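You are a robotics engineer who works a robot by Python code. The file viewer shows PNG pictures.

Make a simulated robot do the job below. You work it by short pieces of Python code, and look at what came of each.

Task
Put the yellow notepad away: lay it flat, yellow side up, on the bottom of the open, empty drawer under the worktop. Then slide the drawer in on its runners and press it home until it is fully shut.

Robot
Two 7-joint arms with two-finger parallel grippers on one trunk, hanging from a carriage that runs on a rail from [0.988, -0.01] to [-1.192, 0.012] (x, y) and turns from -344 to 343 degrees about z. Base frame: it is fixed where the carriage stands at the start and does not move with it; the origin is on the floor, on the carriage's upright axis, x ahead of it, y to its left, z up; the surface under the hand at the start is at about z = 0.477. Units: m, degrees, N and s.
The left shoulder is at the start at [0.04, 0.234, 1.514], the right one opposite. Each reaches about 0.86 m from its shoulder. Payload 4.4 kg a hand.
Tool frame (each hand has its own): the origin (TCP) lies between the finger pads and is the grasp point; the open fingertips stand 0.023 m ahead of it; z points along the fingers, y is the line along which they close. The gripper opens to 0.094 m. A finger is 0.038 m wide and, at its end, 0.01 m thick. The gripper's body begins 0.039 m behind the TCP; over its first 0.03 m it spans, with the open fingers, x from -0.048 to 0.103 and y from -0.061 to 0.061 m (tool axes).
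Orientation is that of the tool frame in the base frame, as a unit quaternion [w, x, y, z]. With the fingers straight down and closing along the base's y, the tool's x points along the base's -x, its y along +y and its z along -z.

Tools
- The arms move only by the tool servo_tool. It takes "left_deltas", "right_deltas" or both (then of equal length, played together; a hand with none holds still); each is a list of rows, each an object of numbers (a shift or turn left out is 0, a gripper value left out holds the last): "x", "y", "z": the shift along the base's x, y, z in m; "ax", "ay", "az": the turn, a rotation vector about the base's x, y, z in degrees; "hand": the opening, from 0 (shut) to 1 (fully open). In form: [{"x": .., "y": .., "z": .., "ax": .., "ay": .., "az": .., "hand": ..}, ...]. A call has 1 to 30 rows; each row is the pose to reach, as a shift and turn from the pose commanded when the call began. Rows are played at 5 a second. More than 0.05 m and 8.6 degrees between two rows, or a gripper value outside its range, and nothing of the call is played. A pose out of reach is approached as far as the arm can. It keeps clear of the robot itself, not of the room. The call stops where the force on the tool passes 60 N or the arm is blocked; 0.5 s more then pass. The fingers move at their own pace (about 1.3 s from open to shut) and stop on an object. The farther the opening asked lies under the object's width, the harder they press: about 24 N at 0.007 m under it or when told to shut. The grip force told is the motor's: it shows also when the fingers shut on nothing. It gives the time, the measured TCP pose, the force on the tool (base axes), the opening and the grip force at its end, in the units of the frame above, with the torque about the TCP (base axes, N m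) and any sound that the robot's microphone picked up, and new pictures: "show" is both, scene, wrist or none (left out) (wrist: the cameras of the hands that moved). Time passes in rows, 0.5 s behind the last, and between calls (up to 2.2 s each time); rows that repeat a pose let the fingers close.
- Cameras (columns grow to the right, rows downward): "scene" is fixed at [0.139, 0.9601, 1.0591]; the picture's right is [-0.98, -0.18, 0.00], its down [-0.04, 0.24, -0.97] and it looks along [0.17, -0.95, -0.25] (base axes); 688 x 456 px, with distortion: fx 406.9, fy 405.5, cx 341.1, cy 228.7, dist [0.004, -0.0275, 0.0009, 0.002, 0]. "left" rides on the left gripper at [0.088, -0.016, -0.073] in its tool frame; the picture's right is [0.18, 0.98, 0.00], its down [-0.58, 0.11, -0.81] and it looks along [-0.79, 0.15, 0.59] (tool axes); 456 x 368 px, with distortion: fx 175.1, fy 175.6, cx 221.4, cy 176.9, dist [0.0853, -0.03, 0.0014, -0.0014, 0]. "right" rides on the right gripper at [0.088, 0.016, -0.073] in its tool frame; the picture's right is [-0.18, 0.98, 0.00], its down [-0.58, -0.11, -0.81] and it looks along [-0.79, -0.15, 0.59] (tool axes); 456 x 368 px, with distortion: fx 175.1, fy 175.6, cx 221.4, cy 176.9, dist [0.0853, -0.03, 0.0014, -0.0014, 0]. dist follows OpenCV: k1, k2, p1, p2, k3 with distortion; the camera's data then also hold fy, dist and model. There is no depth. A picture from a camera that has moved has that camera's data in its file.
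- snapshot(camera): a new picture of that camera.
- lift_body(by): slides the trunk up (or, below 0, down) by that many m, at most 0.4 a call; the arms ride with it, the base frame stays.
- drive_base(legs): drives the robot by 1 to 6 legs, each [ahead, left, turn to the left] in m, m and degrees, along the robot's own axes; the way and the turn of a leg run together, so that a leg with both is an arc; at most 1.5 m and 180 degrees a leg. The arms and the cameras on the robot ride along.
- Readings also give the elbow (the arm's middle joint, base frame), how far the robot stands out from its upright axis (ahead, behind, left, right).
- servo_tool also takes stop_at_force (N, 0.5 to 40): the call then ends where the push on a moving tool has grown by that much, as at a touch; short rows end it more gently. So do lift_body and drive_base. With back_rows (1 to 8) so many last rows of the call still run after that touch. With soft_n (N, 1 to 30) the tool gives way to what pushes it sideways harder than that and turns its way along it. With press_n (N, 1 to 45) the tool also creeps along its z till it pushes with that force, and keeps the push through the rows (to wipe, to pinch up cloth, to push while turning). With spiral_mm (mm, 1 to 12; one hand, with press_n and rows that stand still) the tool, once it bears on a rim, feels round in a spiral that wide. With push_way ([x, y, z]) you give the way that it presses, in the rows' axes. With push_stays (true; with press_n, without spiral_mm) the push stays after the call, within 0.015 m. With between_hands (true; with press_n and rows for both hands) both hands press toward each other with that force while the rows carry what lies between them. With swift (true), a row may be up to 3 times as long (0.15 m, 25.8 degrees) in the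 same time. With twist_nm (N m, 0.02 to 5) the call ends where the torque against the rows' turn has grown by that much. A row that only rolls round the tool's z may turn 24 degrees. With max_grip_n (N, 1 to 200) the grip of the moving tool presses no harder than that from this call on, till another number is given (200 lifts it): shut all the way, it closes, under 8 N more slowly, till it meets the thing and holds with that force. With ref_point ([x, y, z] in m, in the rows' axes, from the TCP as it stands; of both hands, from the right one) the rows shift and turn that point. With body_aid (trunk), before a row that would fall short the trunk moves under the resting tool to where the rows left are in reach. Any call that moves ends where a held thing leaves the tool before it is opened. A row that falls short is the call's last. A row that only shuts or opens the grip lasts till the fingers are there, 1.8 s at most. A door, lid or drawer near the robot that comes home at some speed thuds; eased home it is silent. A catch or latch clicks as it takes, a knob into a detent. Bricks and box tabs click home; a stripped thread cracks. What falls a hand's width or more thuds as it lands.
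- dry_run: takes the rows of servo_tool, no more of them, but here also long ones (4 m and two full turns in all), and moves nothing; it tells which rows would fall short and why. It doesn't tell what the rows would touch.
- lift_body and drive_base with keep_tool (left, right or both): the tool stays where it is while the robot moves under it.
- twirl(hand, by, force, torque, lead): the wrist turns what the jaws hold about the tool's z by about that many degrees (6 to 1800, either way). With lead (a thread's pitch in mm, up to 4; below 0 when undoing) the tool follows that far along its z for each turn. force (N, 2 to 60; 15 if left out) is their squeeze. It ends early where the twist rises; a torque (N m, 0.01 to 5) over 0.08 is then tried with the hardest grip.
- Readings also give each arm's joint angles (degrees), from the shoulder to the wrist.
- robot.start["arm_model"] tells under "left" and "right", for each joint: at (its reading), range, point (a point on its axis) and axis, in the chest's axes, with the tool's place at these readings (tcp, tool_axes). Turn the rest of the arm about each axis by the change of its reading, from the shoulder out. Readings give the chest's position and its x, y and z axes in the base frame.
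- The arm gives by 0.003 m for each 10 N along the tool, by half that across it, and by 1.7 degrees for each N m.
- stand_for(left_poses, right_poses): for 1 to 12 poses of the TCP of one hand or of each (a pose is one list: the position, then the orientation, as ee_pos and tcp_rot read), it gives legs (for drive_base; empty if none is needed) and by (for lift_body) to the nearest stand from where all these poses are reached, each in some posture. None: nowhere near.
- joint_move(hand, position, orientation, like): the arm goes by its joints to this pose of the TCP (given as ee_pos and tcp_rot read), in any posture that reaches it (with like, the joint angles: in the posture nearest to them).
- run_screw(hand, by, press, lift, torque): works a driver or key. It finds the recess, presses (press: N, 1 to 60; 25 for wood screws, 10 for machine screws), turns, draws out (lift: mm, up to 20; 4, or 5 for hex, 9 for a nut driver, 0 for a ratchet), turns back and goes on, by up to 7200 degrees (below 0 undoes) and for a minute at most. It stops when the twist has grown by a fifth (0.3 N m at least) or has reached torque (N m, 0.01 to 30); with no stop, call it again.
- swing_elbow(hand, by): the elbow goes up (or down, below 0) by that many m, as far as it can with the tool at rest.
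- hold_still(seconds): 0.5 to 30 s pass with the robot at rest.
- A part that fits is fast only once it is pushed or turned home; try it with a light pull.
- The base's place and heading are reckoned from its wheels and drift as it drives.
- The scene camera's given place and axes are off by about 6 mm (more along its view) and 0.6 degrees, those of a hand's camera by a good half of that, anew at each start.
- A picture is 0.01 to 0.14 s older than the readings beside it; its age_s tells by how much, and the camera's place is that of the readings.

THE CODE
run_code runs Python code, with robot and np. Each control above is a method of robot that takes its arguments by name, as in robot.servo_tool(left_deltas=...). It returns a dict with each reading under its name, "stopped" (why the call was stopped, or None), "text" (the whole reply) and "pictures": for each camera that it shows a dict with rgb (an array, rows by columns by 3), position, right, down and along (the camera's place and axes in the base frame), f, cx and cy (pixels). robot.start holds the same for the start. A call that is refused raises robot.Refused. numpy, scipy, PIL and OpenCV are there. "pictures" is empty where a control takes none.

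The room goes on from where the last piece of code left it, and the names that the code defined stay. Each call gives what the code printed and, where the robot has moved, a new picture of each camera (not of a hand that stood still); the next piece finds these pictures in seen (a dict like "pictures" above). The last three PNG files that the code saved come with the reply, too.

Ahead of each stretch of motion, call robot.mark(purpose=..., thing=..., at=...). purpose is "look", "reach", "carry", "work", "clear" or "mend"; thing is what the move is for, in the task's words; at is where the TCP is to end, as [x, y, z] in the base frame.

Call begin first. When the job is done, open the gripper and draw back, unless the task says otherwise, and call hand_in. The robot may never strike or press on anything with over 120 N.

Request:
begin()

```text
The code runs in /workdir/runs/start0.
time_s: 0.0
left_ee_pos: [0.503, 0.2658, 1.1161]
left_tcp_rot: [0.0, 0.0, 1.0, 0.0]
left_force: [0.6, 0.8, 0.5]
left_torque: [0.02, -0.01, 0.0]
left_grip_width: 0.0941
left_gripper_force: 0.0
left_joint angles: [20.5, 15.6, -11.6, 95.0, 19.9, -111.7, 13.5]
left_elbow: [0.1955, 0.3286, 1.1843]
right_ee_pos: [0.4823, -0.1861, 1.1332]
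right_tcp_rot: [0.0, 0.0, 1.0, -0.001]
right_force: [0.1, -0.5, 0.8]
right_torque: [-0.04, 0.02, -0.03]
right_grip_width: 0.0942
right_gripper_force: 0.1
right_joint angles: [21.4, 13.8, -22.0, 101.0, 22.2, -115.1, 26.4]
right_elbow: [0.2006, -0.3128, 1.1832]
trunk travel left (down, up): [-0.651, 0.119]
robot x, y, heading: [-0.0009, -0.0015, 0.1]
stands out: [0.551, 0.094, 0.397, 0.383]
chest position: [-0.0001, 0.0007, 1.5136]
chest axes: [[1.0, 0.0, 0.0], [0.0, 1.0, 0.0], [0.0, 0.0, 1.0]]
at 0 s; pictures: scene, right, left
```

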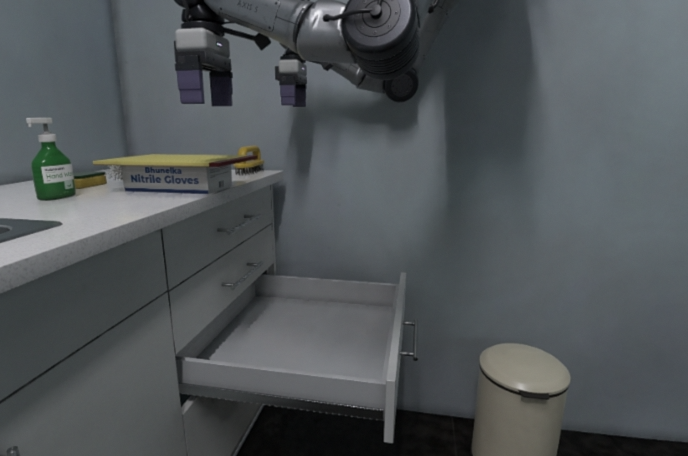

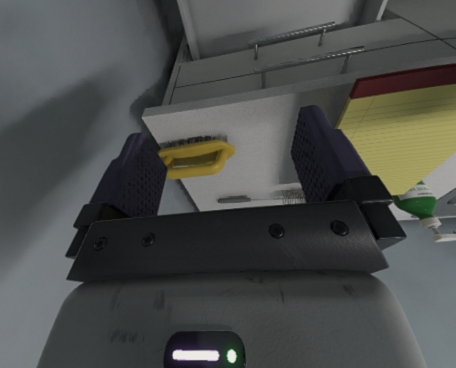

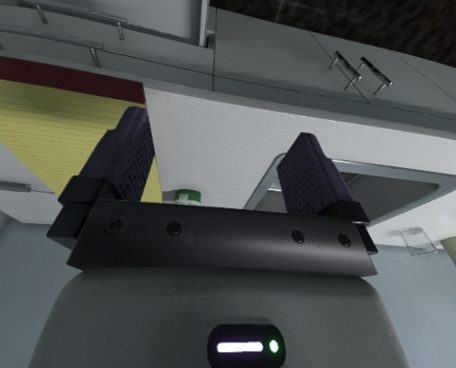

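```python
from PIL import Image
import cv2, json
S=robot.start
print(S.keys())
for k,p in S['pictures'].items():
    print(k,{a:(b if a!='rgb' else b.shape) for a,b in p.items()})
print(json.dumps(S['arm_model'],default=str))
def up(p,name,s=2,box=None):
    im=Image.fromarray(p['rgb'])
    if box: im=im.crop(box)
    im=im.resize((im.width*s,im.height*s),Image.BICUBIC); im.save(name)
up(S['pictures']['scene'],'a.png',5,(0,100,310,260))
up(S['pictures']['left'],'b.png',3)
up(S['pictures']['right'],'c.png',3)
```

```text
dict_keys(['stopped', 'text', 'time_s', 'left_ee_pos', 'left_tcp_rot', 'left_force', 'left_torque', 'left_grip_width', 'left_gripper_force', 'left_joint angles', 'left_elbow', 'right_ee_pos', 'right_tcp_rot', 'right_force', 'right_torque', 'right_grip_width', 'right_gripper_force', 'right_joint angles', 'right_elbow', 'trunk travel left (down, up)', 'robot x, y, heading', 'stands out', 'chest position', 'chest axes', 'pictures', 'arm_model'])
scene {'position': array([0.139 , 0.9601, 1.0591]), 'right': array([-0.9836, -0.1805,  0.    ]), 'down': array([-0.0445,  0.2424, -0.9692]), 'along': array([ 0.175 , -0.9532, -0.2464]), 'f': 406.9, 'cx': 341.1, 'cy': 228.7, 'fy': 405.5, 'dist': array([ 0.004 , -0.0275,  0.0009,  0.002 ,  0.    ]), 'model': 'radial', 'age_s': 0.085, 'rgb': (456, 688, 3)}
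right {'position': array([ 0.3949, -0.1705,  1.2058]), 'right': array([0.184 , 0.9829, 0.0015]), 'down': array([ 0.5825, -0.1103,  0.8053]), 'along': array([ 0.7917, -0.1473, -0.5928]), 'f': 175.1, 'cx': 221.4, 'cy': 176.9, 'fy': 175.6, 'dist': array([ 0.0853, -0.03  ,  0.0014, -0.0014,  0.    ]), 'model': 'radial', 'age_s': 0.072, 'rgb': (368, 456, 3)}
left {'position': array([0.4144, 0.2498, 1.1892]), 'right': array([-1.838e-01,  9.830e-01, -7.000e-04]), 'down': array([0.5809, 0.1093, 0.8066]), 'along': array([ 0.7929,  0.1478, -0.5911]), 'f': 175.1, 'cx': 221.4, 'cy': 176.9, 'fy': 175.6, 'dist': array([ 0.0853, -0.03  ,  0.0014, -0.0014,  0.    ]), 'model': 'radial', 'age_s': 0.102, 'rgb': (368, 456, 3)}
{"left": {"at": [20.49, 15.58, -11.63, 94.99, 19.94, -111.69, 13.49], "range": [[-66.0, 170.0], [-23.0, 147.0], [-147.0, 147.0], [2.0, 144.0], [-164.0, 164.0], [-115.0, 115.0], [-172.0, 172.0]], "point": [[0.04, 0.1614, 0.0], [0.04, 0.2343, 0.0], [0.0779, 0.2645, -0.1014], [0.1955, 0.3289, -0.3288], [0.3027, 0.3141, -0.3176], [0.5027, 0.2661, -0.2358], [0.5027, 0.2661, -0.2908]], "axis": [[0.0, -1.0, 0.0], [0.9368, 0.0, 0.35], [-0.3371, -0.2686, 0.9023], [-0.0968, -0.9435, -0.317], [-0.9036, 0.2168, -0.3695], [-0.2333, -0.9724, -0.0001], [0.0, -0.0001, 1.0]], "slides": [false, false, false, false, false, false, false], "tcp": [0.5027, 0.2661, -0.3978], "tool_axes": [[-1.0, 0.0, 0.0], [0.0, 1.0, 0.0001], [0.0, 0.0001, -1.0]]}, "right": {"at": [21.43, 13.77, -21.97, 101.04, 22.21, -115.11, 26.37], "range": [[-66.0, 170.0], [-23.0, 147.0], [-147.0, 147.0], [2.0, 144.0], [-164.0, 164.0], [-115.0, 115.0], [-172.0, 172.0]], "point": [[0.04, -0.1614, 0.0], [0.04, -0.2344, 0.0], [0.0799, -0.2611, -0.1016], [0.2009, -0.3122, -0.3306], [0.3017, -0.2754, -0.3126], [0.4812, -0.1864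, -0.2187], [0.4812, -0.1864, -0.2737]], "axis": [[0.0, -1.0, 0.0], [-0.9309, 0.0, -0.3654], [0.3549, -0.2381, -0.9041], [0.2676, -0.9007, 0.3422], [0.8113, 0.4022, 0.4243], [0.4442, -0.8959, 0.0], [-0.0002, 0.0, -1.0]], "slides": [false, false, false, false, false, false, false], "tcp": [0.4812, -0.1864, -0.3807], "tool_axes": [[-1.0, 0.0, 0.0002], [0.0, 1.0, 0.0], [-0.0002, 0.0, -1.0]]}}
at 0 s; pictures: a.png, b.png, c.png
```

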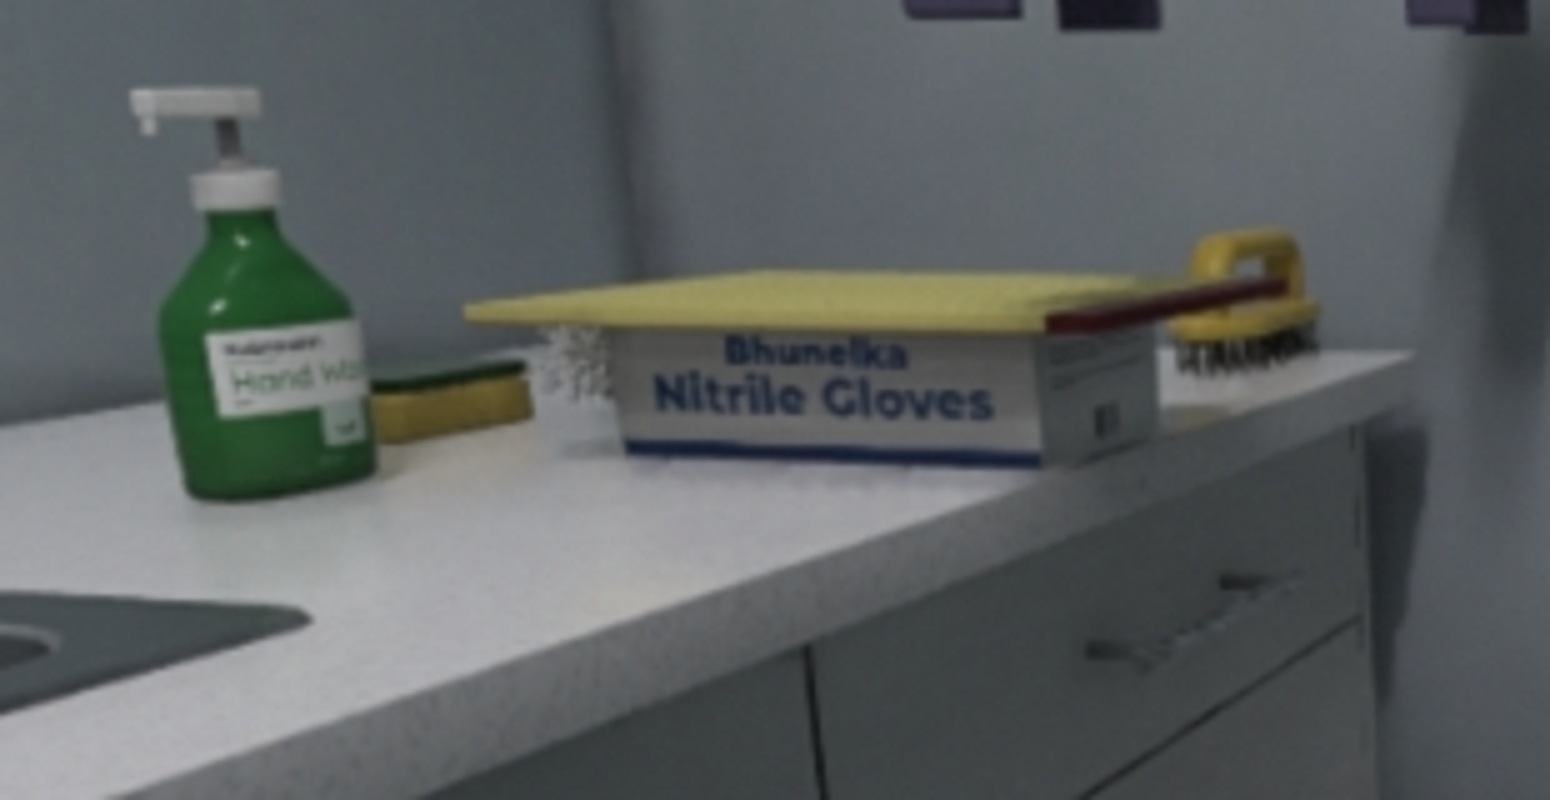

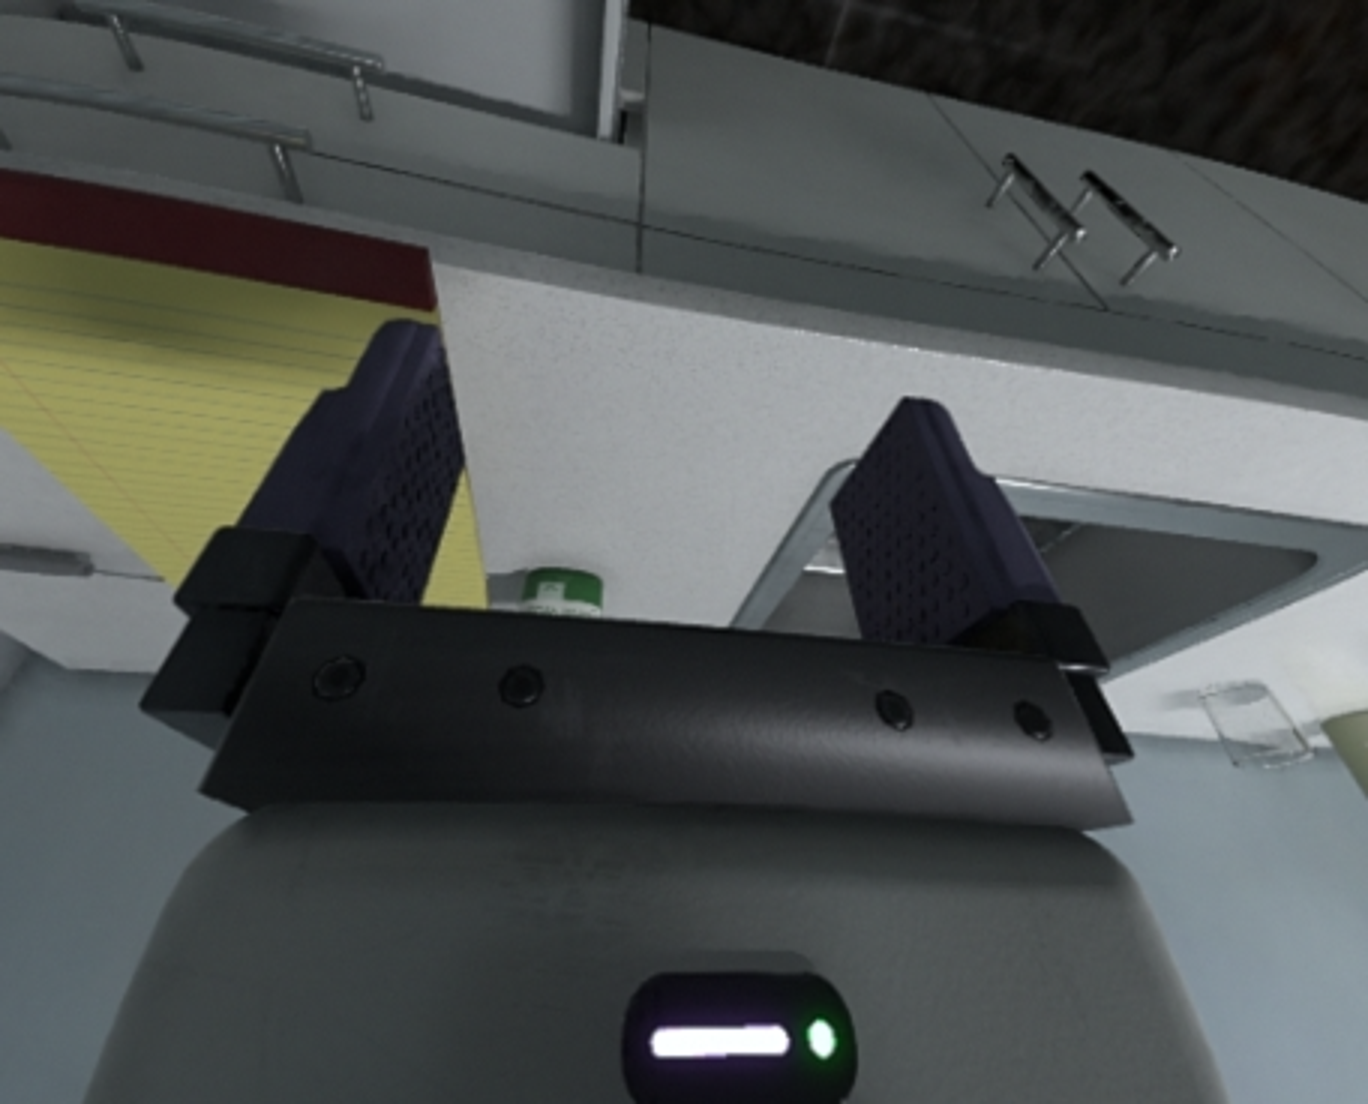

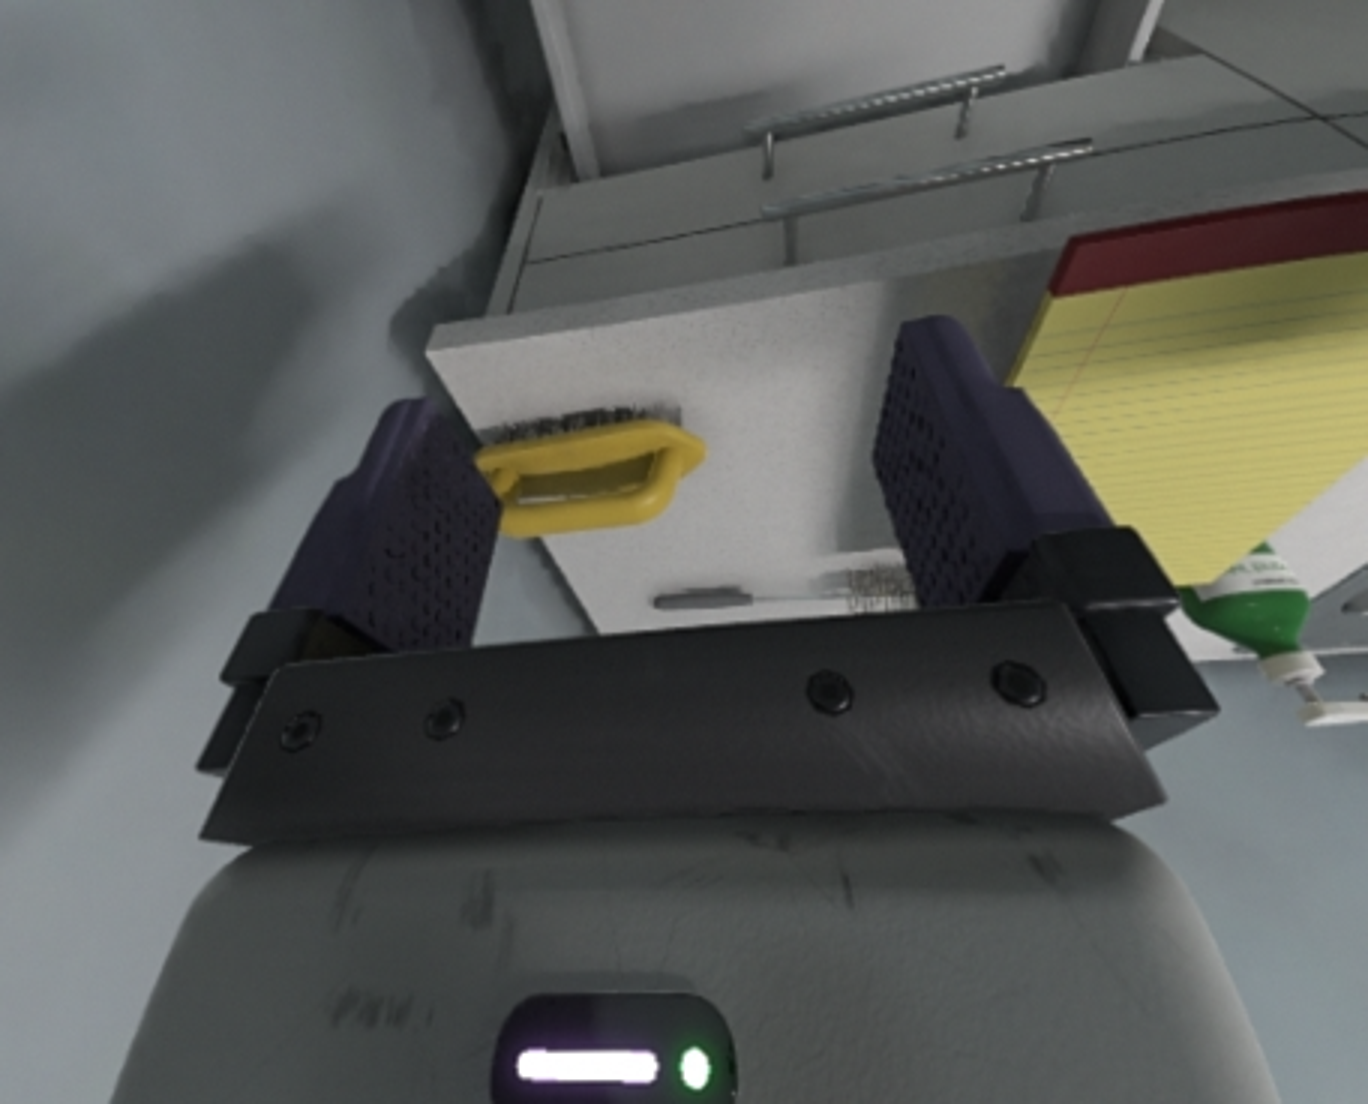

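```python
def ray(p,u,v):
    K=np.array([[p['f'],0,p['cx']],[0,p.get('fy',p['f']),p['cy']],[0,0,1.]])
    n=cv2.undistortPointsIter(np.array([[[u,v]]],float),K,np.array(p['dist'],float),None,None,(cv2.TERM_CRITERIA_COUNT|cv2.TERM_CRITERIA_EPS,100,1e-9))[0,0]
    d=np.array(p['right'])*n[0]+np.array(p['down'])*n[1]+np.array(p['along'])
    return np.array(p['position']),d/np.linalg.norm(d)
def proj(p,X):
    d=np.array(X,float)-p['position']
    c=np.array([d@p['right'],d@p['down'],d@p['along']])
    K=np.array([[p['f'],0,p['cx']],[0,p.get('fy',p['f']),p['cy']],[0,0,1.]])
    return cv2.projectPoints(c.reshape(1,1,3),np.zeros(3),np.zeros(3),K,np.array(p['dist'],float))[0][0,0]
def tri(*obs):
    A=np.zeros((3,3));b=np.zeros(3);R=[ray(*o) for o in obs]
    for o,d in R:
        M=np.eye(3)-np.outer(d,d);A+=M;b+=M@o
    X=np.linalg.solve(A,b)
    return X.round(4),[round(float(np.linalg.norm(np.cross(X-o,d))),4) for o,d in R]
def onp(p,u,v,ax,val):
    o,d=ray(p,u,v);return (o+d*(val-o[ax])/d[ax]).round(4)
from PIL import ImageDraw
def zoom(p,name,box,s=8,gain=1.0,pts=(),step=10):
    a=np.clip(p['rgb'].astype(float)*gain,0,255).astype(np.uint8)
    im=Image.fromarray(a).crop(box); im=im.resize((im.width*s,im.height*s),Image.BICUBIC)
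    D=ImageDraw.Draw(im)
    for u in range((box[0]+step-1)//step*step,box[2],step):
        x=(u-box[0]+.5)*s; D.line([x,0,x,8],fill='red'); D.text((x+2,8),str(u),fill='red')
    for v in range((box[1]+step-1)//step*step,box[3],step):
        y=(v-box[1]+.5)*s; D.line([0,y,8,y],fill='red'); D.text((10,y-5),str(v),fill='red')
    for X in pts:
        u,v=proj(p,X); x=(u-box[0]+.5)*s;y=(v-box[1]+.5)*s
        D.ellipse([x-3,y-3,x+3,y+3],outline='cyan')
    im.save(name)
P0=S['pictures']
zoom(P0['scene'],'a.png',(160,250,440,456),5,1.8)
zoom(P0['scene'],'b.png',(180,135,300,205),12,1.6)
zoom(P0['right'],'c.png',(320,50,456,210),7,1.4)
```

```text
at 0 s; pictures: a.png, b.png, c.png
```

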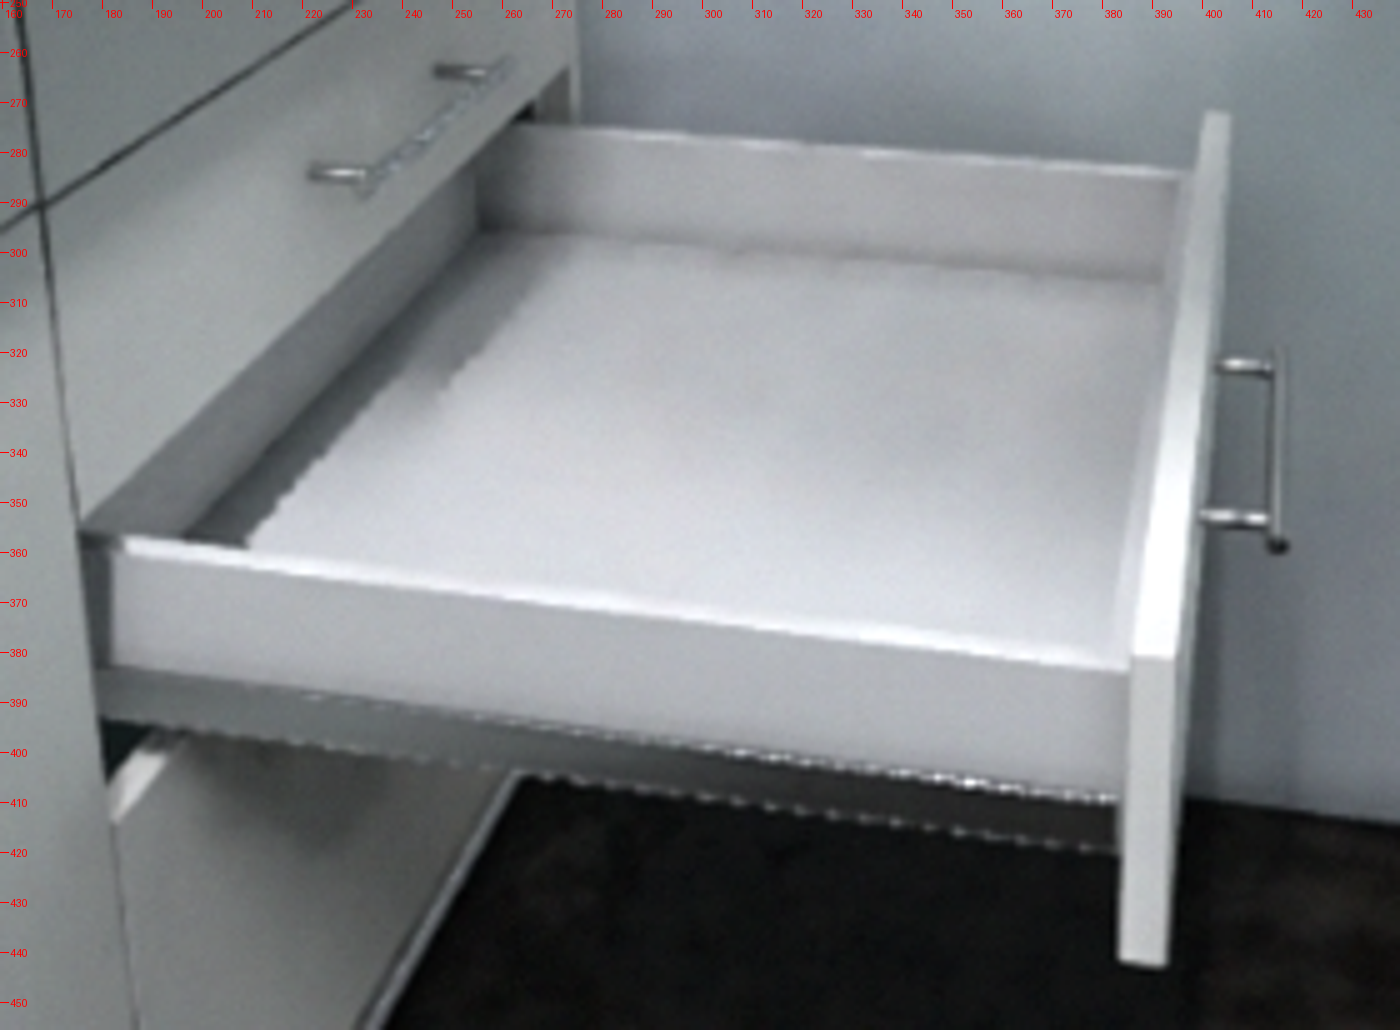

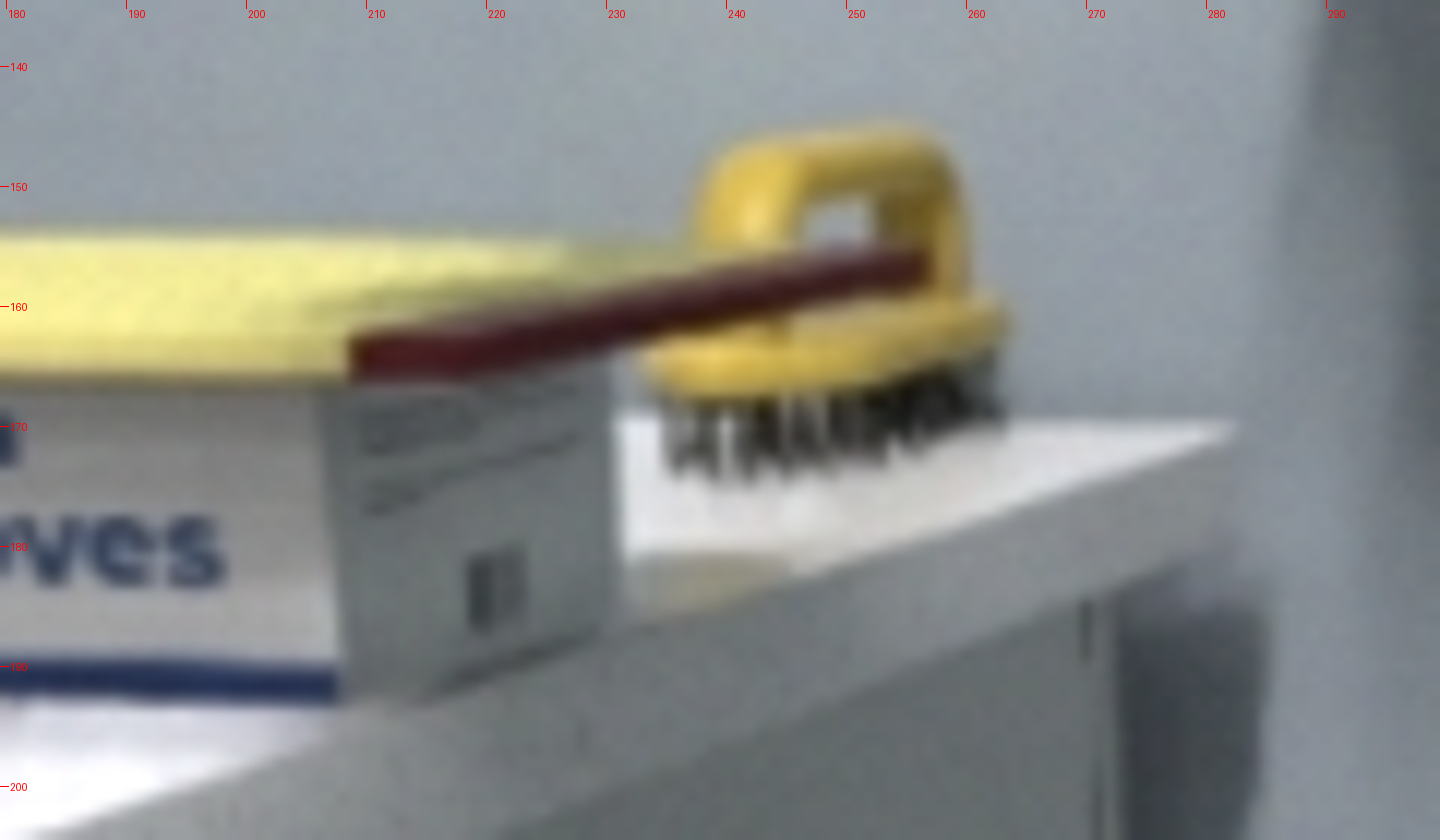

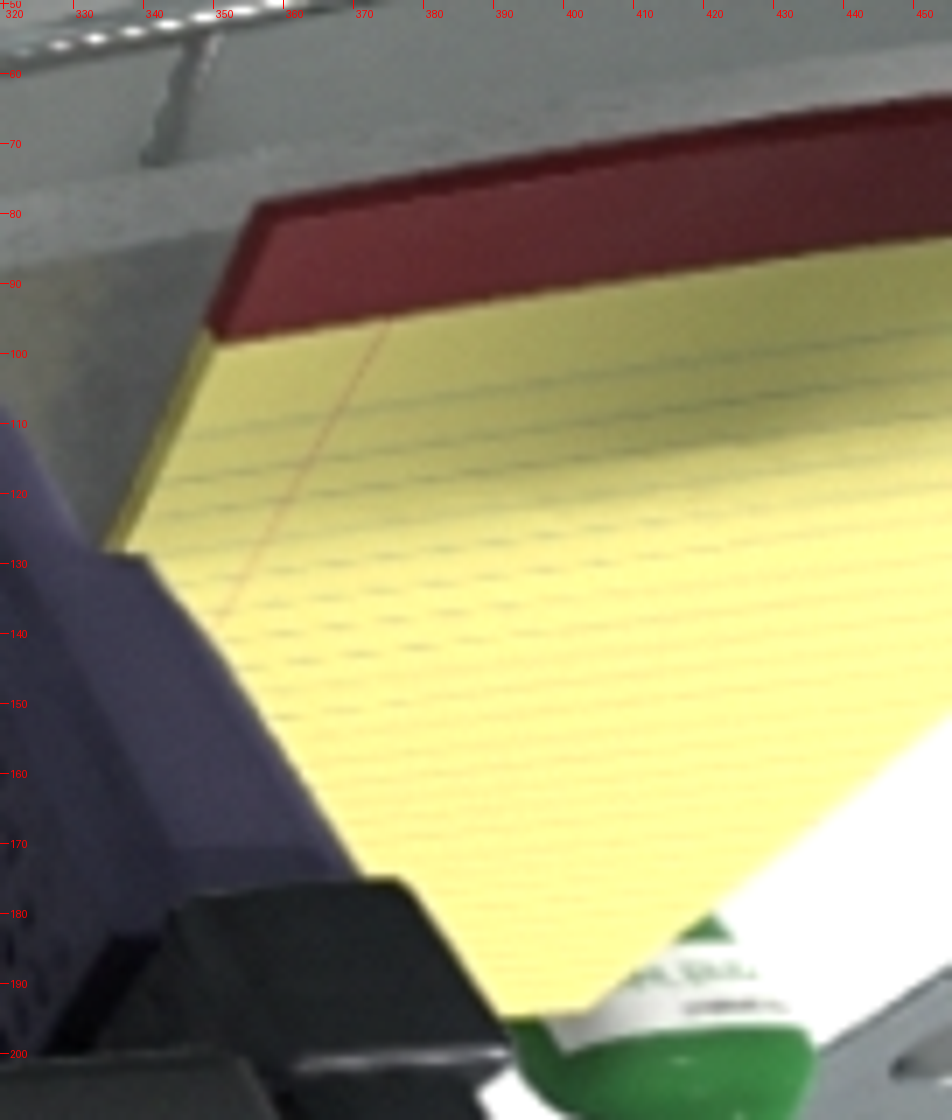

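```python
s,l,r=P0['scene'],P0['left'],P0['right']
print('pad FR top',tri((s,257,155.5),(r,358.7,81)))
print('pad FR bot',tri((s,257,158.5),(r,356,78.5)))
print('pad BL top',tri((s,92.5,160.8),(r,403.5,194)))
print('pad FL',tri((s,218.5,166),(l,142.8,82.3)))
print('pad FL bind',tri((s,208.7,162.7),(l,144.5,103)))
print('worktop corner',tri((s,283,169.7),(r,141.7,116.5)))
print('h2 post L base',tri((s,221.3,284),(r,320,45),(l,121.5,39)))
print('h2 post R base',tri((s,246.3,263.3),(r,255.5,58.5),(l,45,22.3)))
print('h1 post L base',tri((s,217,229.6),(r,341.7,72.5),(l,97.7,66.3)))
print('h1 post R base',tri((s,243.7,216),(r,263,88)))
print('d2 BL',tri((s,175.3,355.5),(r,401,18),(l,213.5,48)))
print('d2 BR',tri((s,273,262.5),(r,180,63)))
print('d2 TL',tri((s,168,290.3),(r,441,39),(l,213.5,74.7)))
zoom(P0['left'],'a.png',(0,0,240,130),6,1.5)
zoom(P0['right'],'b.png',(130,0,456,130),5,1.5)
```

```text
pad FR top (array([ 0.5346, -0.0271,  0.9843]), [0.0026, 0.0026])
pad FR bot (array([ 0.535 , -0.027 ,  0.9769]), [0.0025, 0.0025])
pad BL top (array([0.8352, 0.179 , 0.9849]), [0.0011, 0.0011])
pad FL (array([0.5354, 0.1804, 0.9783]), [0.0023, 0.0023])
pad FL bind (array([0.5572, 0.1799, 0.9845]), [0.0021, 0.0021])
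worktop corner (array([ 0.5742, -0.3552,  0.9136]), [0.005, 0.005])
h2 post L base (array([0.6183, 0.0452, 0.6597]), [0.0046, 0.0031, 0.0025])
h2 post R base (array([ 0.617 , -0.1154,  0.6608]), [0.0056, 0.0051, 0.0011])
h1 post L base (array([0.6189, 0.0449, 0.805 ]), [0.0044, 0.0023, 0.0026])
h1 post R base (array([ 0.6187, -0.1143,  0.8049]), [0.0031, 0.0031])
d2 BL (array([0.6204, 0.2666, 0.5851]), [0.0038, 0.0013, 0.0051])
d2 BR (array([ 0.6165, -0.3396,  0.5871]), [0.0061, 0.0061])
d2 TL (array([0.6203, 0.2692, 0.7346]), [0.0023, 0.0001, 0.0023])
at 0 s; pictures: a.png, b.png
```

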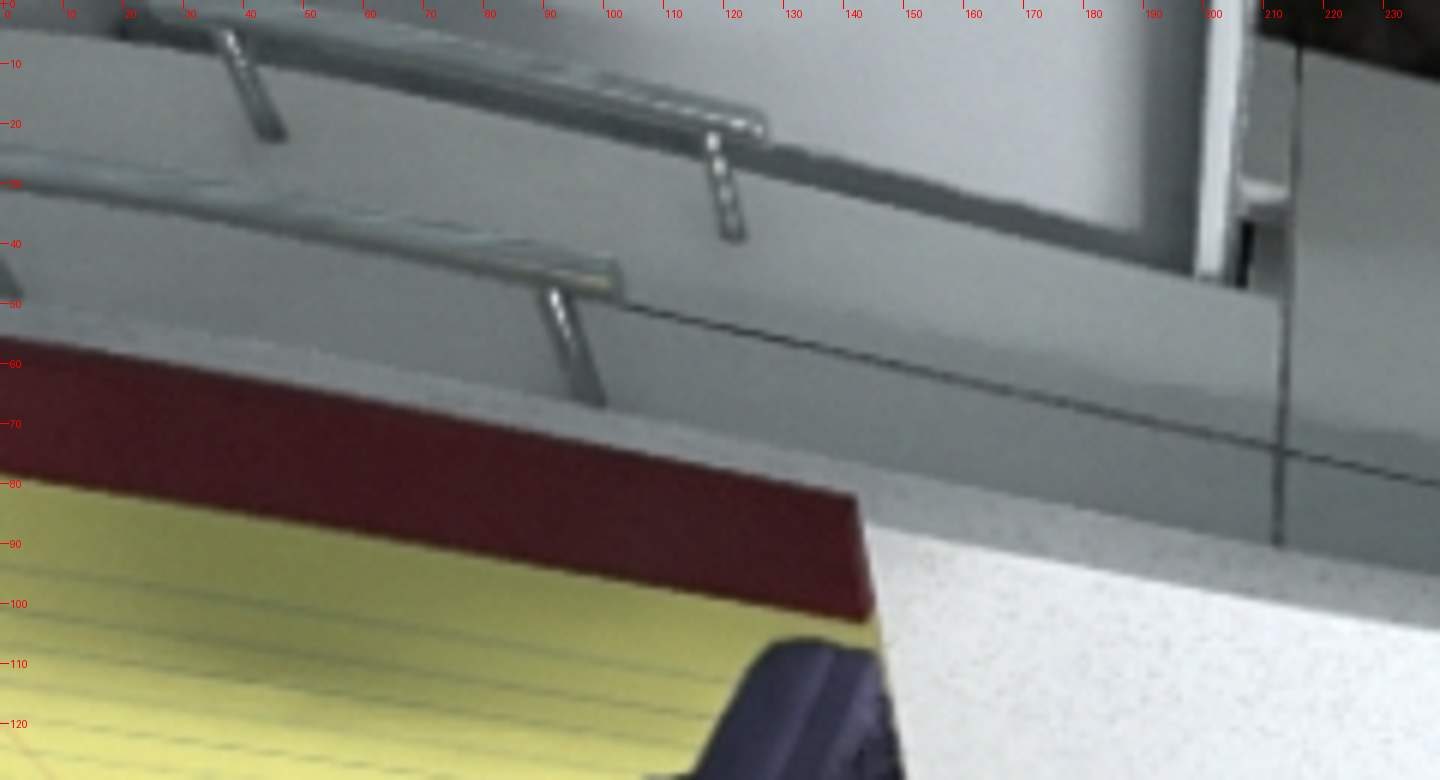

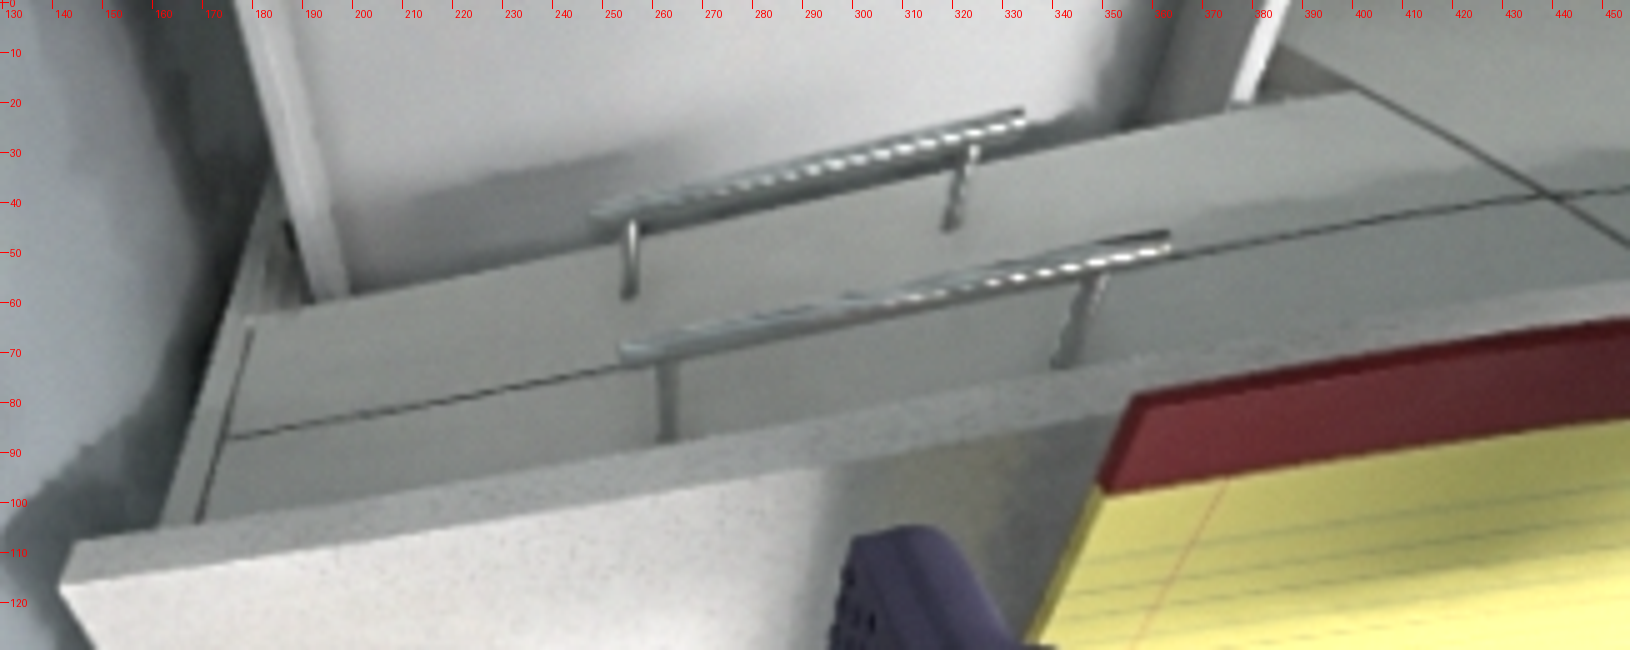

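```python
print('front near top in/out',onp(s,385.7,380.5,1,0.267),onp(s,394.7,381,1,0.267))
print('front near bot in/out',onp(s,383.3,441.7,1,0.267),onp(s,393,443,1,0.267))
print('front far top',onp(s,400.7,272,1,-0.338),onp(s,405.5,272,1,-0.338))
print('side near top',onp(s,184,358.7,1,0.238),onp(s,384,382.7,1,0.238),onp(s,182,382,1,0.245),onp(s,182,393,1,0.25))
print('side far top',onp(s,270,274.5,1,-0.305),onp(s,396,284,1,-0.305))
print('floor far',onp(s,255,296,2,0.477),onp(s,392,305.5,2,0.477),onp(s,197,356,2,0.477))
print('side in l', onp(l,198.5,44,2,0.55),onp(l,203.5,44,2,0.55),onp(l,189.5,38,2,0.477))
print('side in r', onp(r,192,59,2,0.55),onp(r,376,19,2,0.55),onp(r,199.5,58,2,0.477),onp(r,358,23,2,0.477))
print('handle',onp(s,400,352.5,1,0.045),onp(s,414.5,353.3,1,0.045),onp(s,403,322,1,-0.115),onp(s,415.5,323,1,-0.115))
print('box',onp(s,207.8,193,2,0.914),onp(s,125,190.5,2,0.914),onp(s,231,186,2,0.914))
print('worktop edge',onp(s,184,204,2,0.914),onp(s,23,259.5,2,0.914),onp(l,143.5,86.7,2,0.914),onp(r,290,93.5,2,0.914))
print('bottle',onp(s,55,199,2,0.914))
print('wall floor',onp(s,400,409.5,2,0),onp(s,680,441,2,0))
print('bin',onp(s,524,368,2,0.3),onp(s,524,368,2,0.4))
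for X in (S['left_ee_pos'],S['right_ee_pos']): print(proj(s,X))
pts=[]
for c in (S['left_ee_pos'],S['right_ee_pos']):
    for dx in (-.019,.019):
        for dy in (-.057,-.047,.047,.057): pts.append(np.array(c)+[dx,dy,-.023])
zoom(s,'a.png',(150,0,450,130),5,1.6,pts)
```

```text
front near top in/out [0.179  0.267  0.5809] [0.1618 0.267  0.582 ]
front near bot in/out [0.1802 0.267  0.4394] [0.1608 0.267  0.4395]
front far top [ 0.1749 -0.338   0.583 ] [ 0.1591 -0.338   0.5841]
side near top [0.6245 0.238  0.5594] [0.184  0.238  0.5554] [0.6312 0.245  0.5043] [0.6309 0.25   0.4796]
side far top [ 0.6228 -0.305   0.5556] [ 0.1878 -0.305   0.5522]
floor far [ 0.6764 -0.2902  0.477 ] [ 0.1983 -0.2995  0.477 ] [0.6782 0.1011 0.477 ]
side in l [0.6262 0.2198 0.55  ] [0.6233 0.2344 0.55  ] [0.6403 0.1866 0.477 ]
side in r [ 0.6191 -0.3083  0.55  ] [0.625  0.2247 0.55  ] [ 0.6458 -0.2961  0.477 ] [0.6509 0.2181 0.477 ]
handle [0.1587 0.045  0.5114] [0.1233 0.045  0.5131] [ 0.157  -0.115   0.5139] [ 0.1219 -0.115   0.514 ]
box [0.5917 0.1344 0.914 ] [0.8001 0.1339 0.914 ] [0.5882 0.0241 0.914 ]
worktop edge [0.572  0.2637 0.914 ] [0.5697 0.6015 0.914 ] [0.5758 0.1583 0.914 ] [ 0.5737 -0.0858  0.914 ]
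bottle [0.8683 0.2586 0.914 ]
wall floor [ 0.1599 -0.4011  0.    ] [-0.8078 -0.3962  0.    ]
bin [-0.23   -0.2872  0.3   ] [-0.1814 -0.1229  0.4   ]
[208.50363009  92.46336897]
[294.328575    98.41540684]
at 0 s; pictures: a.png
```

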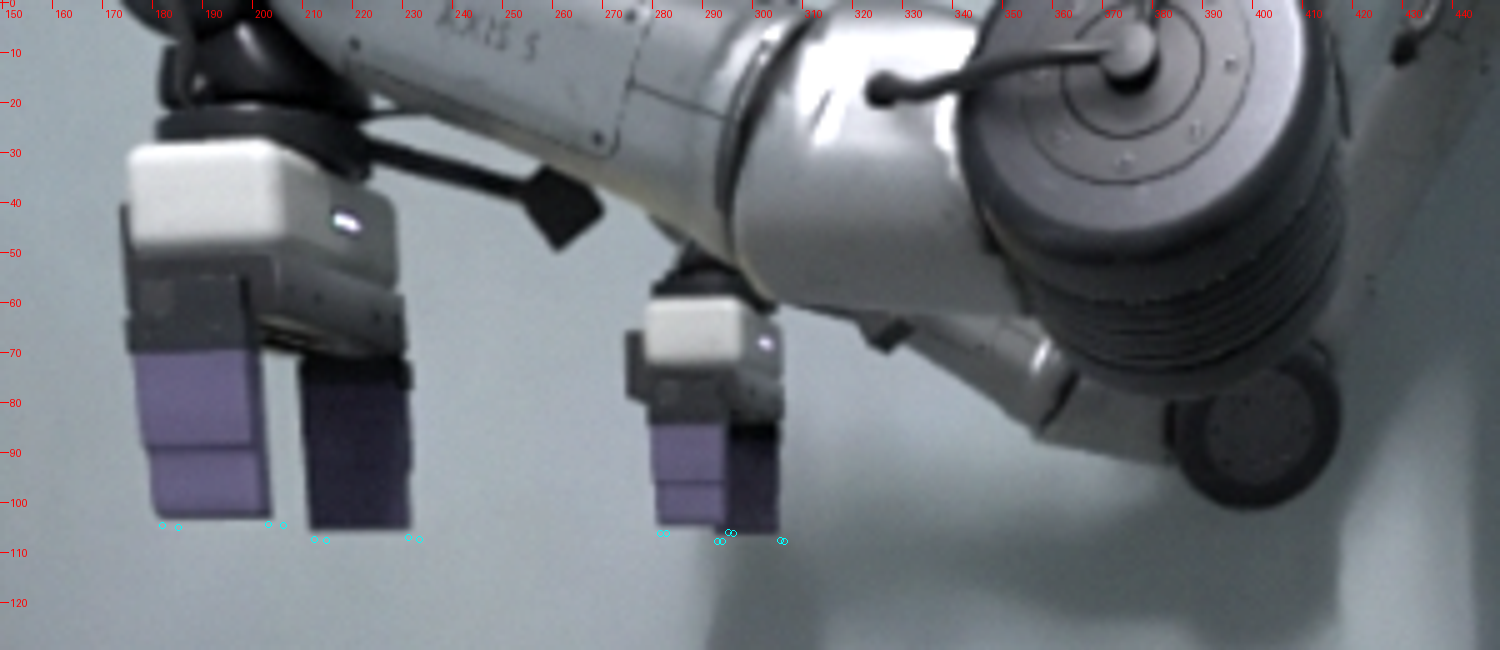

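```python
from scipy.spatial.transform import Rotation as Rot, Slerp
def fixs(p):
    q=dict(p); q['cx']=p['cx']-1.5; q['cy']=p['cy']-1.6; return q
s=fixs(P0['scene'])
print('pad FR top',tri((s,257,155.5),(r,358.7,81)),'bot',tri((s,257,158.5),(r,356,78.5)))
print('pad BL top',tri((s,92.5,160.8),(r,403.5,194)))
print('pad FL',tri((s,218.5,166),(l,142.8,82.3)),tri((s,208.7,162.7),(l,144.5,103)))
print('worktop corner',tri((s,283,169.7),(r,141.7,116.5)))
print('h2',tri((s,221.3,284),(r,320,45),(l,121.5,39)),tri((s,246.3,263.3),(r,255.5,58.5),(l,45,22.3)))
print('d2',tri((s,175.3,355.5),(r,399.5,17),(l,213.5,49)),tri((s,273,262.5),(r,180,63)))
print('box',onp(s,207.8,193,2,0.91),onp(s,125,190.5,2,0.91),onp(s,231,186,2,0.91))
print('floor far',onp(s,255,296,2,0.477),onp(s,392,305.5,2,0.477),onp(s,197,356,2,0.477))
def Rq(q): return Rot.from_quat([q[1],q[2],q[3],q[0]])
def Rtool(pitch,sgn,yaw=0):
    t=np.radians(pitch); z=np.array([np.cos(t),0,-np.sin(t)]); x=np.array([0,sgn,0.]); y=np.cross(z,x)
    return Rot.from_euler('z',yaw,degrees=True)*Rot.from_matrix(np.c_[x,y,z])
def rows_from(p0,R0,poses):
    out=[]
    for q in poses:
        d=np.array(q[0])-p0; a=(q[1]*R0.inv()).as_rotvec(degrees=True)
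        w=dict(x=d[0],y=d[1],z=d[2],ax=a[0],ay=a[1],az=a[2])
        if len(q)>2 and q[2] is not None: w['hand']=q[2]
        out.append({k:float(v) for k,v in w.items()})
    return out
p0=np.array(S['left_ee_pos']);R0=Rq(S['left_tcp_rot'])
for sgn in (1,-1):
    Rg=Rtool(0,sgn); mid=Slerp([0,1],Rot.concatenate([R0,Rg]))(0.5)
    poses=[([0.44,0.17,1.07],mid),([0.47,0.077,0.978],Rg),([0.555,0.077,0.978],Rg),([0.55,0.077,1.01],Rg),([0.27,0.06,1.05],Rg),([0.28,0.05,1.08],Rtool(20,sgn)),
      ([0.385,0.04,1.0],Rtool(26,sgn)),([0.381,0.04,0.9385],Rtool(40,sgn)),([0.348,0.04,0.928],Rtool(60,sgn)),([0.3,0.06,1.06],Rtool(50,sgn)),([0.1,0.11,1.05],Rtool(30,sgn)),([0.1,0.12,0.94],Rtool(22,sgn)),([0.6,0.12,0.94],Rtool(22,sgn))]
    d=robot.dry_run(left_deltas=rows_from(p0,R0,poses)); print(sgn,d)
```

```text
pad FR top (array([ 0.5331, -0.0273,  0.9819]), [0.0, 0.0]) bot (array([ 0.5336, -0.0271,  0.9744]), [0.0002, 0.0002])
pad BL top (array([0.8339, 0.178 , 0.9833]), [0.0011, 0.0011])
pad FL (array([0.5351, 0.179 , 0.9755]), [0.0004, 0.0004]) (array([0.5568, 0.1785, 0.9819]), [0.0001, 0.0001])
worktop corner (array([ 0.5733, -0.3581,  0.9091]), [0.0017, 0.0017])
h2 (array([0.6177, 0.0448, 0.6568]), [0.0021, 0.0021, 0.0029]) (array([ 0.6165, -0.1165,  0.6572]), [0.0022, 0.0033, 0.0025])
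d2 (array([0.6207, 0.2656, 0.5805]), [0.0016, 0.0004, 0.0015]) (array([ 0.6153, -0.3418,  0.5811]), [0.0029, 0.0029])
box [0.5899 0.1317 0.91  ] [0.7982 0.132  0.91  ] [0.5848 0.0235 0.91  ]
floor far [ 0.666  -0.2781  0.477 ] [ 0.1927 -0.288   0.477 ] [0.6705 0.1073 0.477 ]
1 {'stopped': None, 'text': 'every row is in reach', 'every row is in reach': '', 'pictures': {}}
-1 {'stopped': None, 'text': "left hand would fall short: row 6 (row 6: the arm would meet the robot's body; short by 0.017 m and 11.0 degrees; another posture of the arm reaches the last pose; with body_aid the robot looks for a place from which the rows are in reach)", 'left hand would fall short': "row 6 (row 6: the arm would meet the robot's body; short by 0.017 m and 11.0 degrees; another posture of the arm reaches the last pose; with body_aid the robot looks for a place from which the rows are in reach)", 'pictures': {}}
at 0 s; pictures: scene
```

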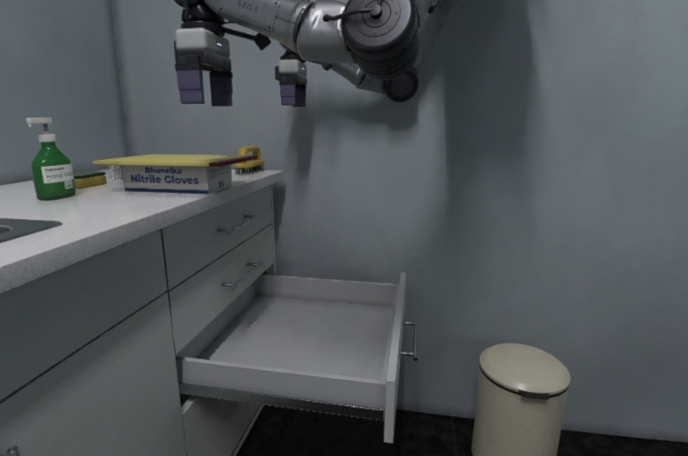

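```python
M=S['arm_model']['left']
def fk(q,chest=np.array([0,0.0007,1.5136]),M=M):
    R=np.eye(3);t=np.zeros(3);pts=[];axs=[]
    for i in range(7):
        a=np.array(M['axis'][i]);a/=np.linalg.norm(a);p=np.array(M['point'][i])
        pts.append(R@p+t+chest);axs.append(R@a)
        Ri=Rot.from_rotvec(a*np.radians(q[i]-M['at'][i])).as_matrix()
        t=R@(p-Ri@p)+t;R=R@Ri
    return R@np.array(M['tcp'])+t+chest,Rot.from_matrix(R@np.array(M['tool_axes']).T),np.array(pts),np.array(axs)
rng=np.array(M['range'])
def ik(q,p,R):
    q=np.array(q,float)
    for _ in range(60):
        x,Rc,pts,axs=fk(q)
        e=np.r_[p-x,0.2*(R*Rc.inv()).as_rotvec()]
        J=np.vstack([np.cross(axs,x-pts).T,0.2*axs.T])
        q=np.clip(q+np.degrees(J.T@np.linalg.solve(J@J.T+1e-5*np.eye(6),e)),rng[:,0],rng[:,1])
    return q
def bez(P,t):
    P=[np.array(a,float) for a in P]
    while len(P)>1: P=[a*(1-t)+b*t for a,b in zip(P[:-1],P[1:])]
    return P[0]
def ease(t,k=0.7): return k*(3*t*t-2*t**3)+(1-k)*t
Rg=Rtool(0,1); sl=Slerp([0,1],Rot.concatenate([R0,Rg]))
pre=np.array([0.475,0.076,0.9785])
N=22
reach=[(bez([p0,[0.45,0.22,1.10],[0.38,0.076,0.9785],pre],ease(i/N)),sl(min(1,ease(min(1,i/(N-2))))),1-0.5*min(1,i/(N-4))) for i in range(1,N+1)]
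q=np.array(S['left_joint angles'])
for p,R,h in reach:
    q=ik(q,p,R);f=fk(q);print(p.round(3),q.round(0),f[2][3].round(2))
for p,R in [([0.555,0.077,0.978],Rg),([0.4,0.077,1.01],Rg),([0.27,0.06,1.05],Rg),([0.28,0.05,1.08],Rtool(20,1)),([0.385,0.04,1.0],Rtool(26,1)),([0.381,0.04,0.9385],Rtool(40,1)),([0.348,0.04,0.928],Rtool(60,1)),([0.3,0.06,1.06],Rtool(50,1)),([0.1,0.11,1.05],Rtool(30,1)),([0.1,0.12,0.94],Rtool(22,1)),([0.35,0.12,0.94],Rtool(22,1)),([0.6,0.12,0.94],Rtool(22,1))]:
    q=ik(q,np.array(p),R);f=fk(q);print(p,q.round(0),f[2][3].round(2))
print(robot.dry_run(left_deltas=rows_from(p0,R0,reach))['text'])
```

```text
[0.5   0.263 1.115] [  20.   16.  -13.   96.   19. -111.   13.] [0.19 0.33 1.18]
[0.496 0.259 1.113] [  19.   17.  -15.   98.   17. -109.   13.] [0.18 0.33 1.18]
[0.491 0.254 1.111] [  17.   17.  -17.  101.   15. -107.   12.] [0.18 0.34 1.18]
[0.484 0.246 1.107] [  16.   18.  -20.  103.   11. -105.   12.] [0.17 0.34 1.18]
[0.477 0.237 1.101] [  14.   19.  -24.  105.    7. -102.   11.] [0.15 0.35 1.17]
[0.469 0.226 1.094] [ 12.  20. -28. 107.   2. -98.  11.] [0.14 0.35 1.17]
[0.461 0.214 1.086] [ 11.  21. -32. 109.  -4. -95.  11.] [0.13 0.35 1.17]
[0.453 0.2   1.076] [  9.  22. -37. 109. -10. -90.  12.] [0.12 0.36 1.17]
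[0.445 0.185 1.065] [  8.  22. -42. 108. -18. -86.  12.] [0.11 0.36 1.17]
[0.439 0.169 1.053] [  8.  22. -47. 106. -26. -83.  14.] [0.11 0.36 1.16]
[0.434 0.154 1.041] [  7.  22. -51. 103. -34. -79.  15.] [0.11 0.35 1.16]
[0.43  0.139 1.03 ] [  8.  21. -55. 100. -42. -76.  17.] [0.1  0.35 1.16]
[0.428 0.125 1.018] [  8.  21. -59.  95. -50. -73.  19.] [0.11 0.34 1.16]
[0.429 0.112 1.008] [  9.  20. -62.  91. -57. -71.  21.] [0.11 0.34 1.16]
[0.431 0.101 1.   ] [ 10.  19. -65.  86. -63. -69.  24.] [0.12 0.33 1.16]
[0.435 0.093 0.992] [ 12.  18. -68.  81. -68. -68.  26.] [0.13 0.32 1.16]
[0.441 0.086 0.987] [ 13.  17. -70.  77. -73. -67.  28.] [0.13 0.32 1.16]
[0.448 0.081 0.983] [ 15.  17. -72.  74. -77. -66.  30.] [0.14 0.31 1.16]
[0.456 0.078 0.981] [ 16.  16. -73.  70. -79. -65.  32.] [0.15 0.31 1.16]
[0.464 0.077 0.979] [ 17.  15. -74.  68. -81. -65.  33.] [0.16 0.31 1.16]
[0.47  0.076 0.979] [ 18.  15. -74.  67. -81. -64.  33.] [0.16 0.3  1.16]
[0.475 0.076 0.978] [ 19.  15. -74.  66. -81. -64.  34.] [0.17 0.3  1.17]
[0.555, 0.077, 0.978] [ 27.   9. -73.  50. -81. -58.  42.] [0.22 0.26 1.18]
[0.4, 0.077, 1.01] [ 10.  21. -72.  84. -82. -68.  24.] [0.11 0.34 1.16]
[0.27, 0.06, 1.05] [ -2.  24. -77. 100. -89. -78.  14.] [0.04 0.36 1.16]
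[0.28, 0.05, 1.08] [ -4.  24. -70. 115. -65. -73.  -8.] [0.02 0.36 1.16]
[0.385, 0.04, 1.0] [  6.  18. -65.  94. -52. -63.  -3.] [0.09 0.32 1.15]
[0.381, 0.04, 0.9385] [  8.  15. -64.  86. -38. -59.  -8.] [0.1  0.31 1.15]
[0.348, 0.04, 0.928] [  7.  16. -62.  91. -14. -67. -22.] [0.1  0.31 1.15]
[0.3, 0.06, 1.06] [  2.  24. -64. 120. -25. -84. -23.] [0.07 0.36 1.16]
[0.1, 0.11, 1.05] [-22.  35. -78. 119. -76. -79.   4.] [-0.08  0.42  1.21]
[0.1, 0.12, 0.94] [-19.  29. -77.  92. -87. -76.  26.] [-0.06  0.39  1.19]
[0.35, 0.12, 0.94] [  1.  25. -66.  88. -66. -57.  16.] [0.06 0.37 1.16]
[0.6, 0.12, 0.94] [ 27.   9. -59.  47. -63. -34.  22.] [0.23 0.27 1.19]
every row is in reach
at 0 s; pictures: scene
```

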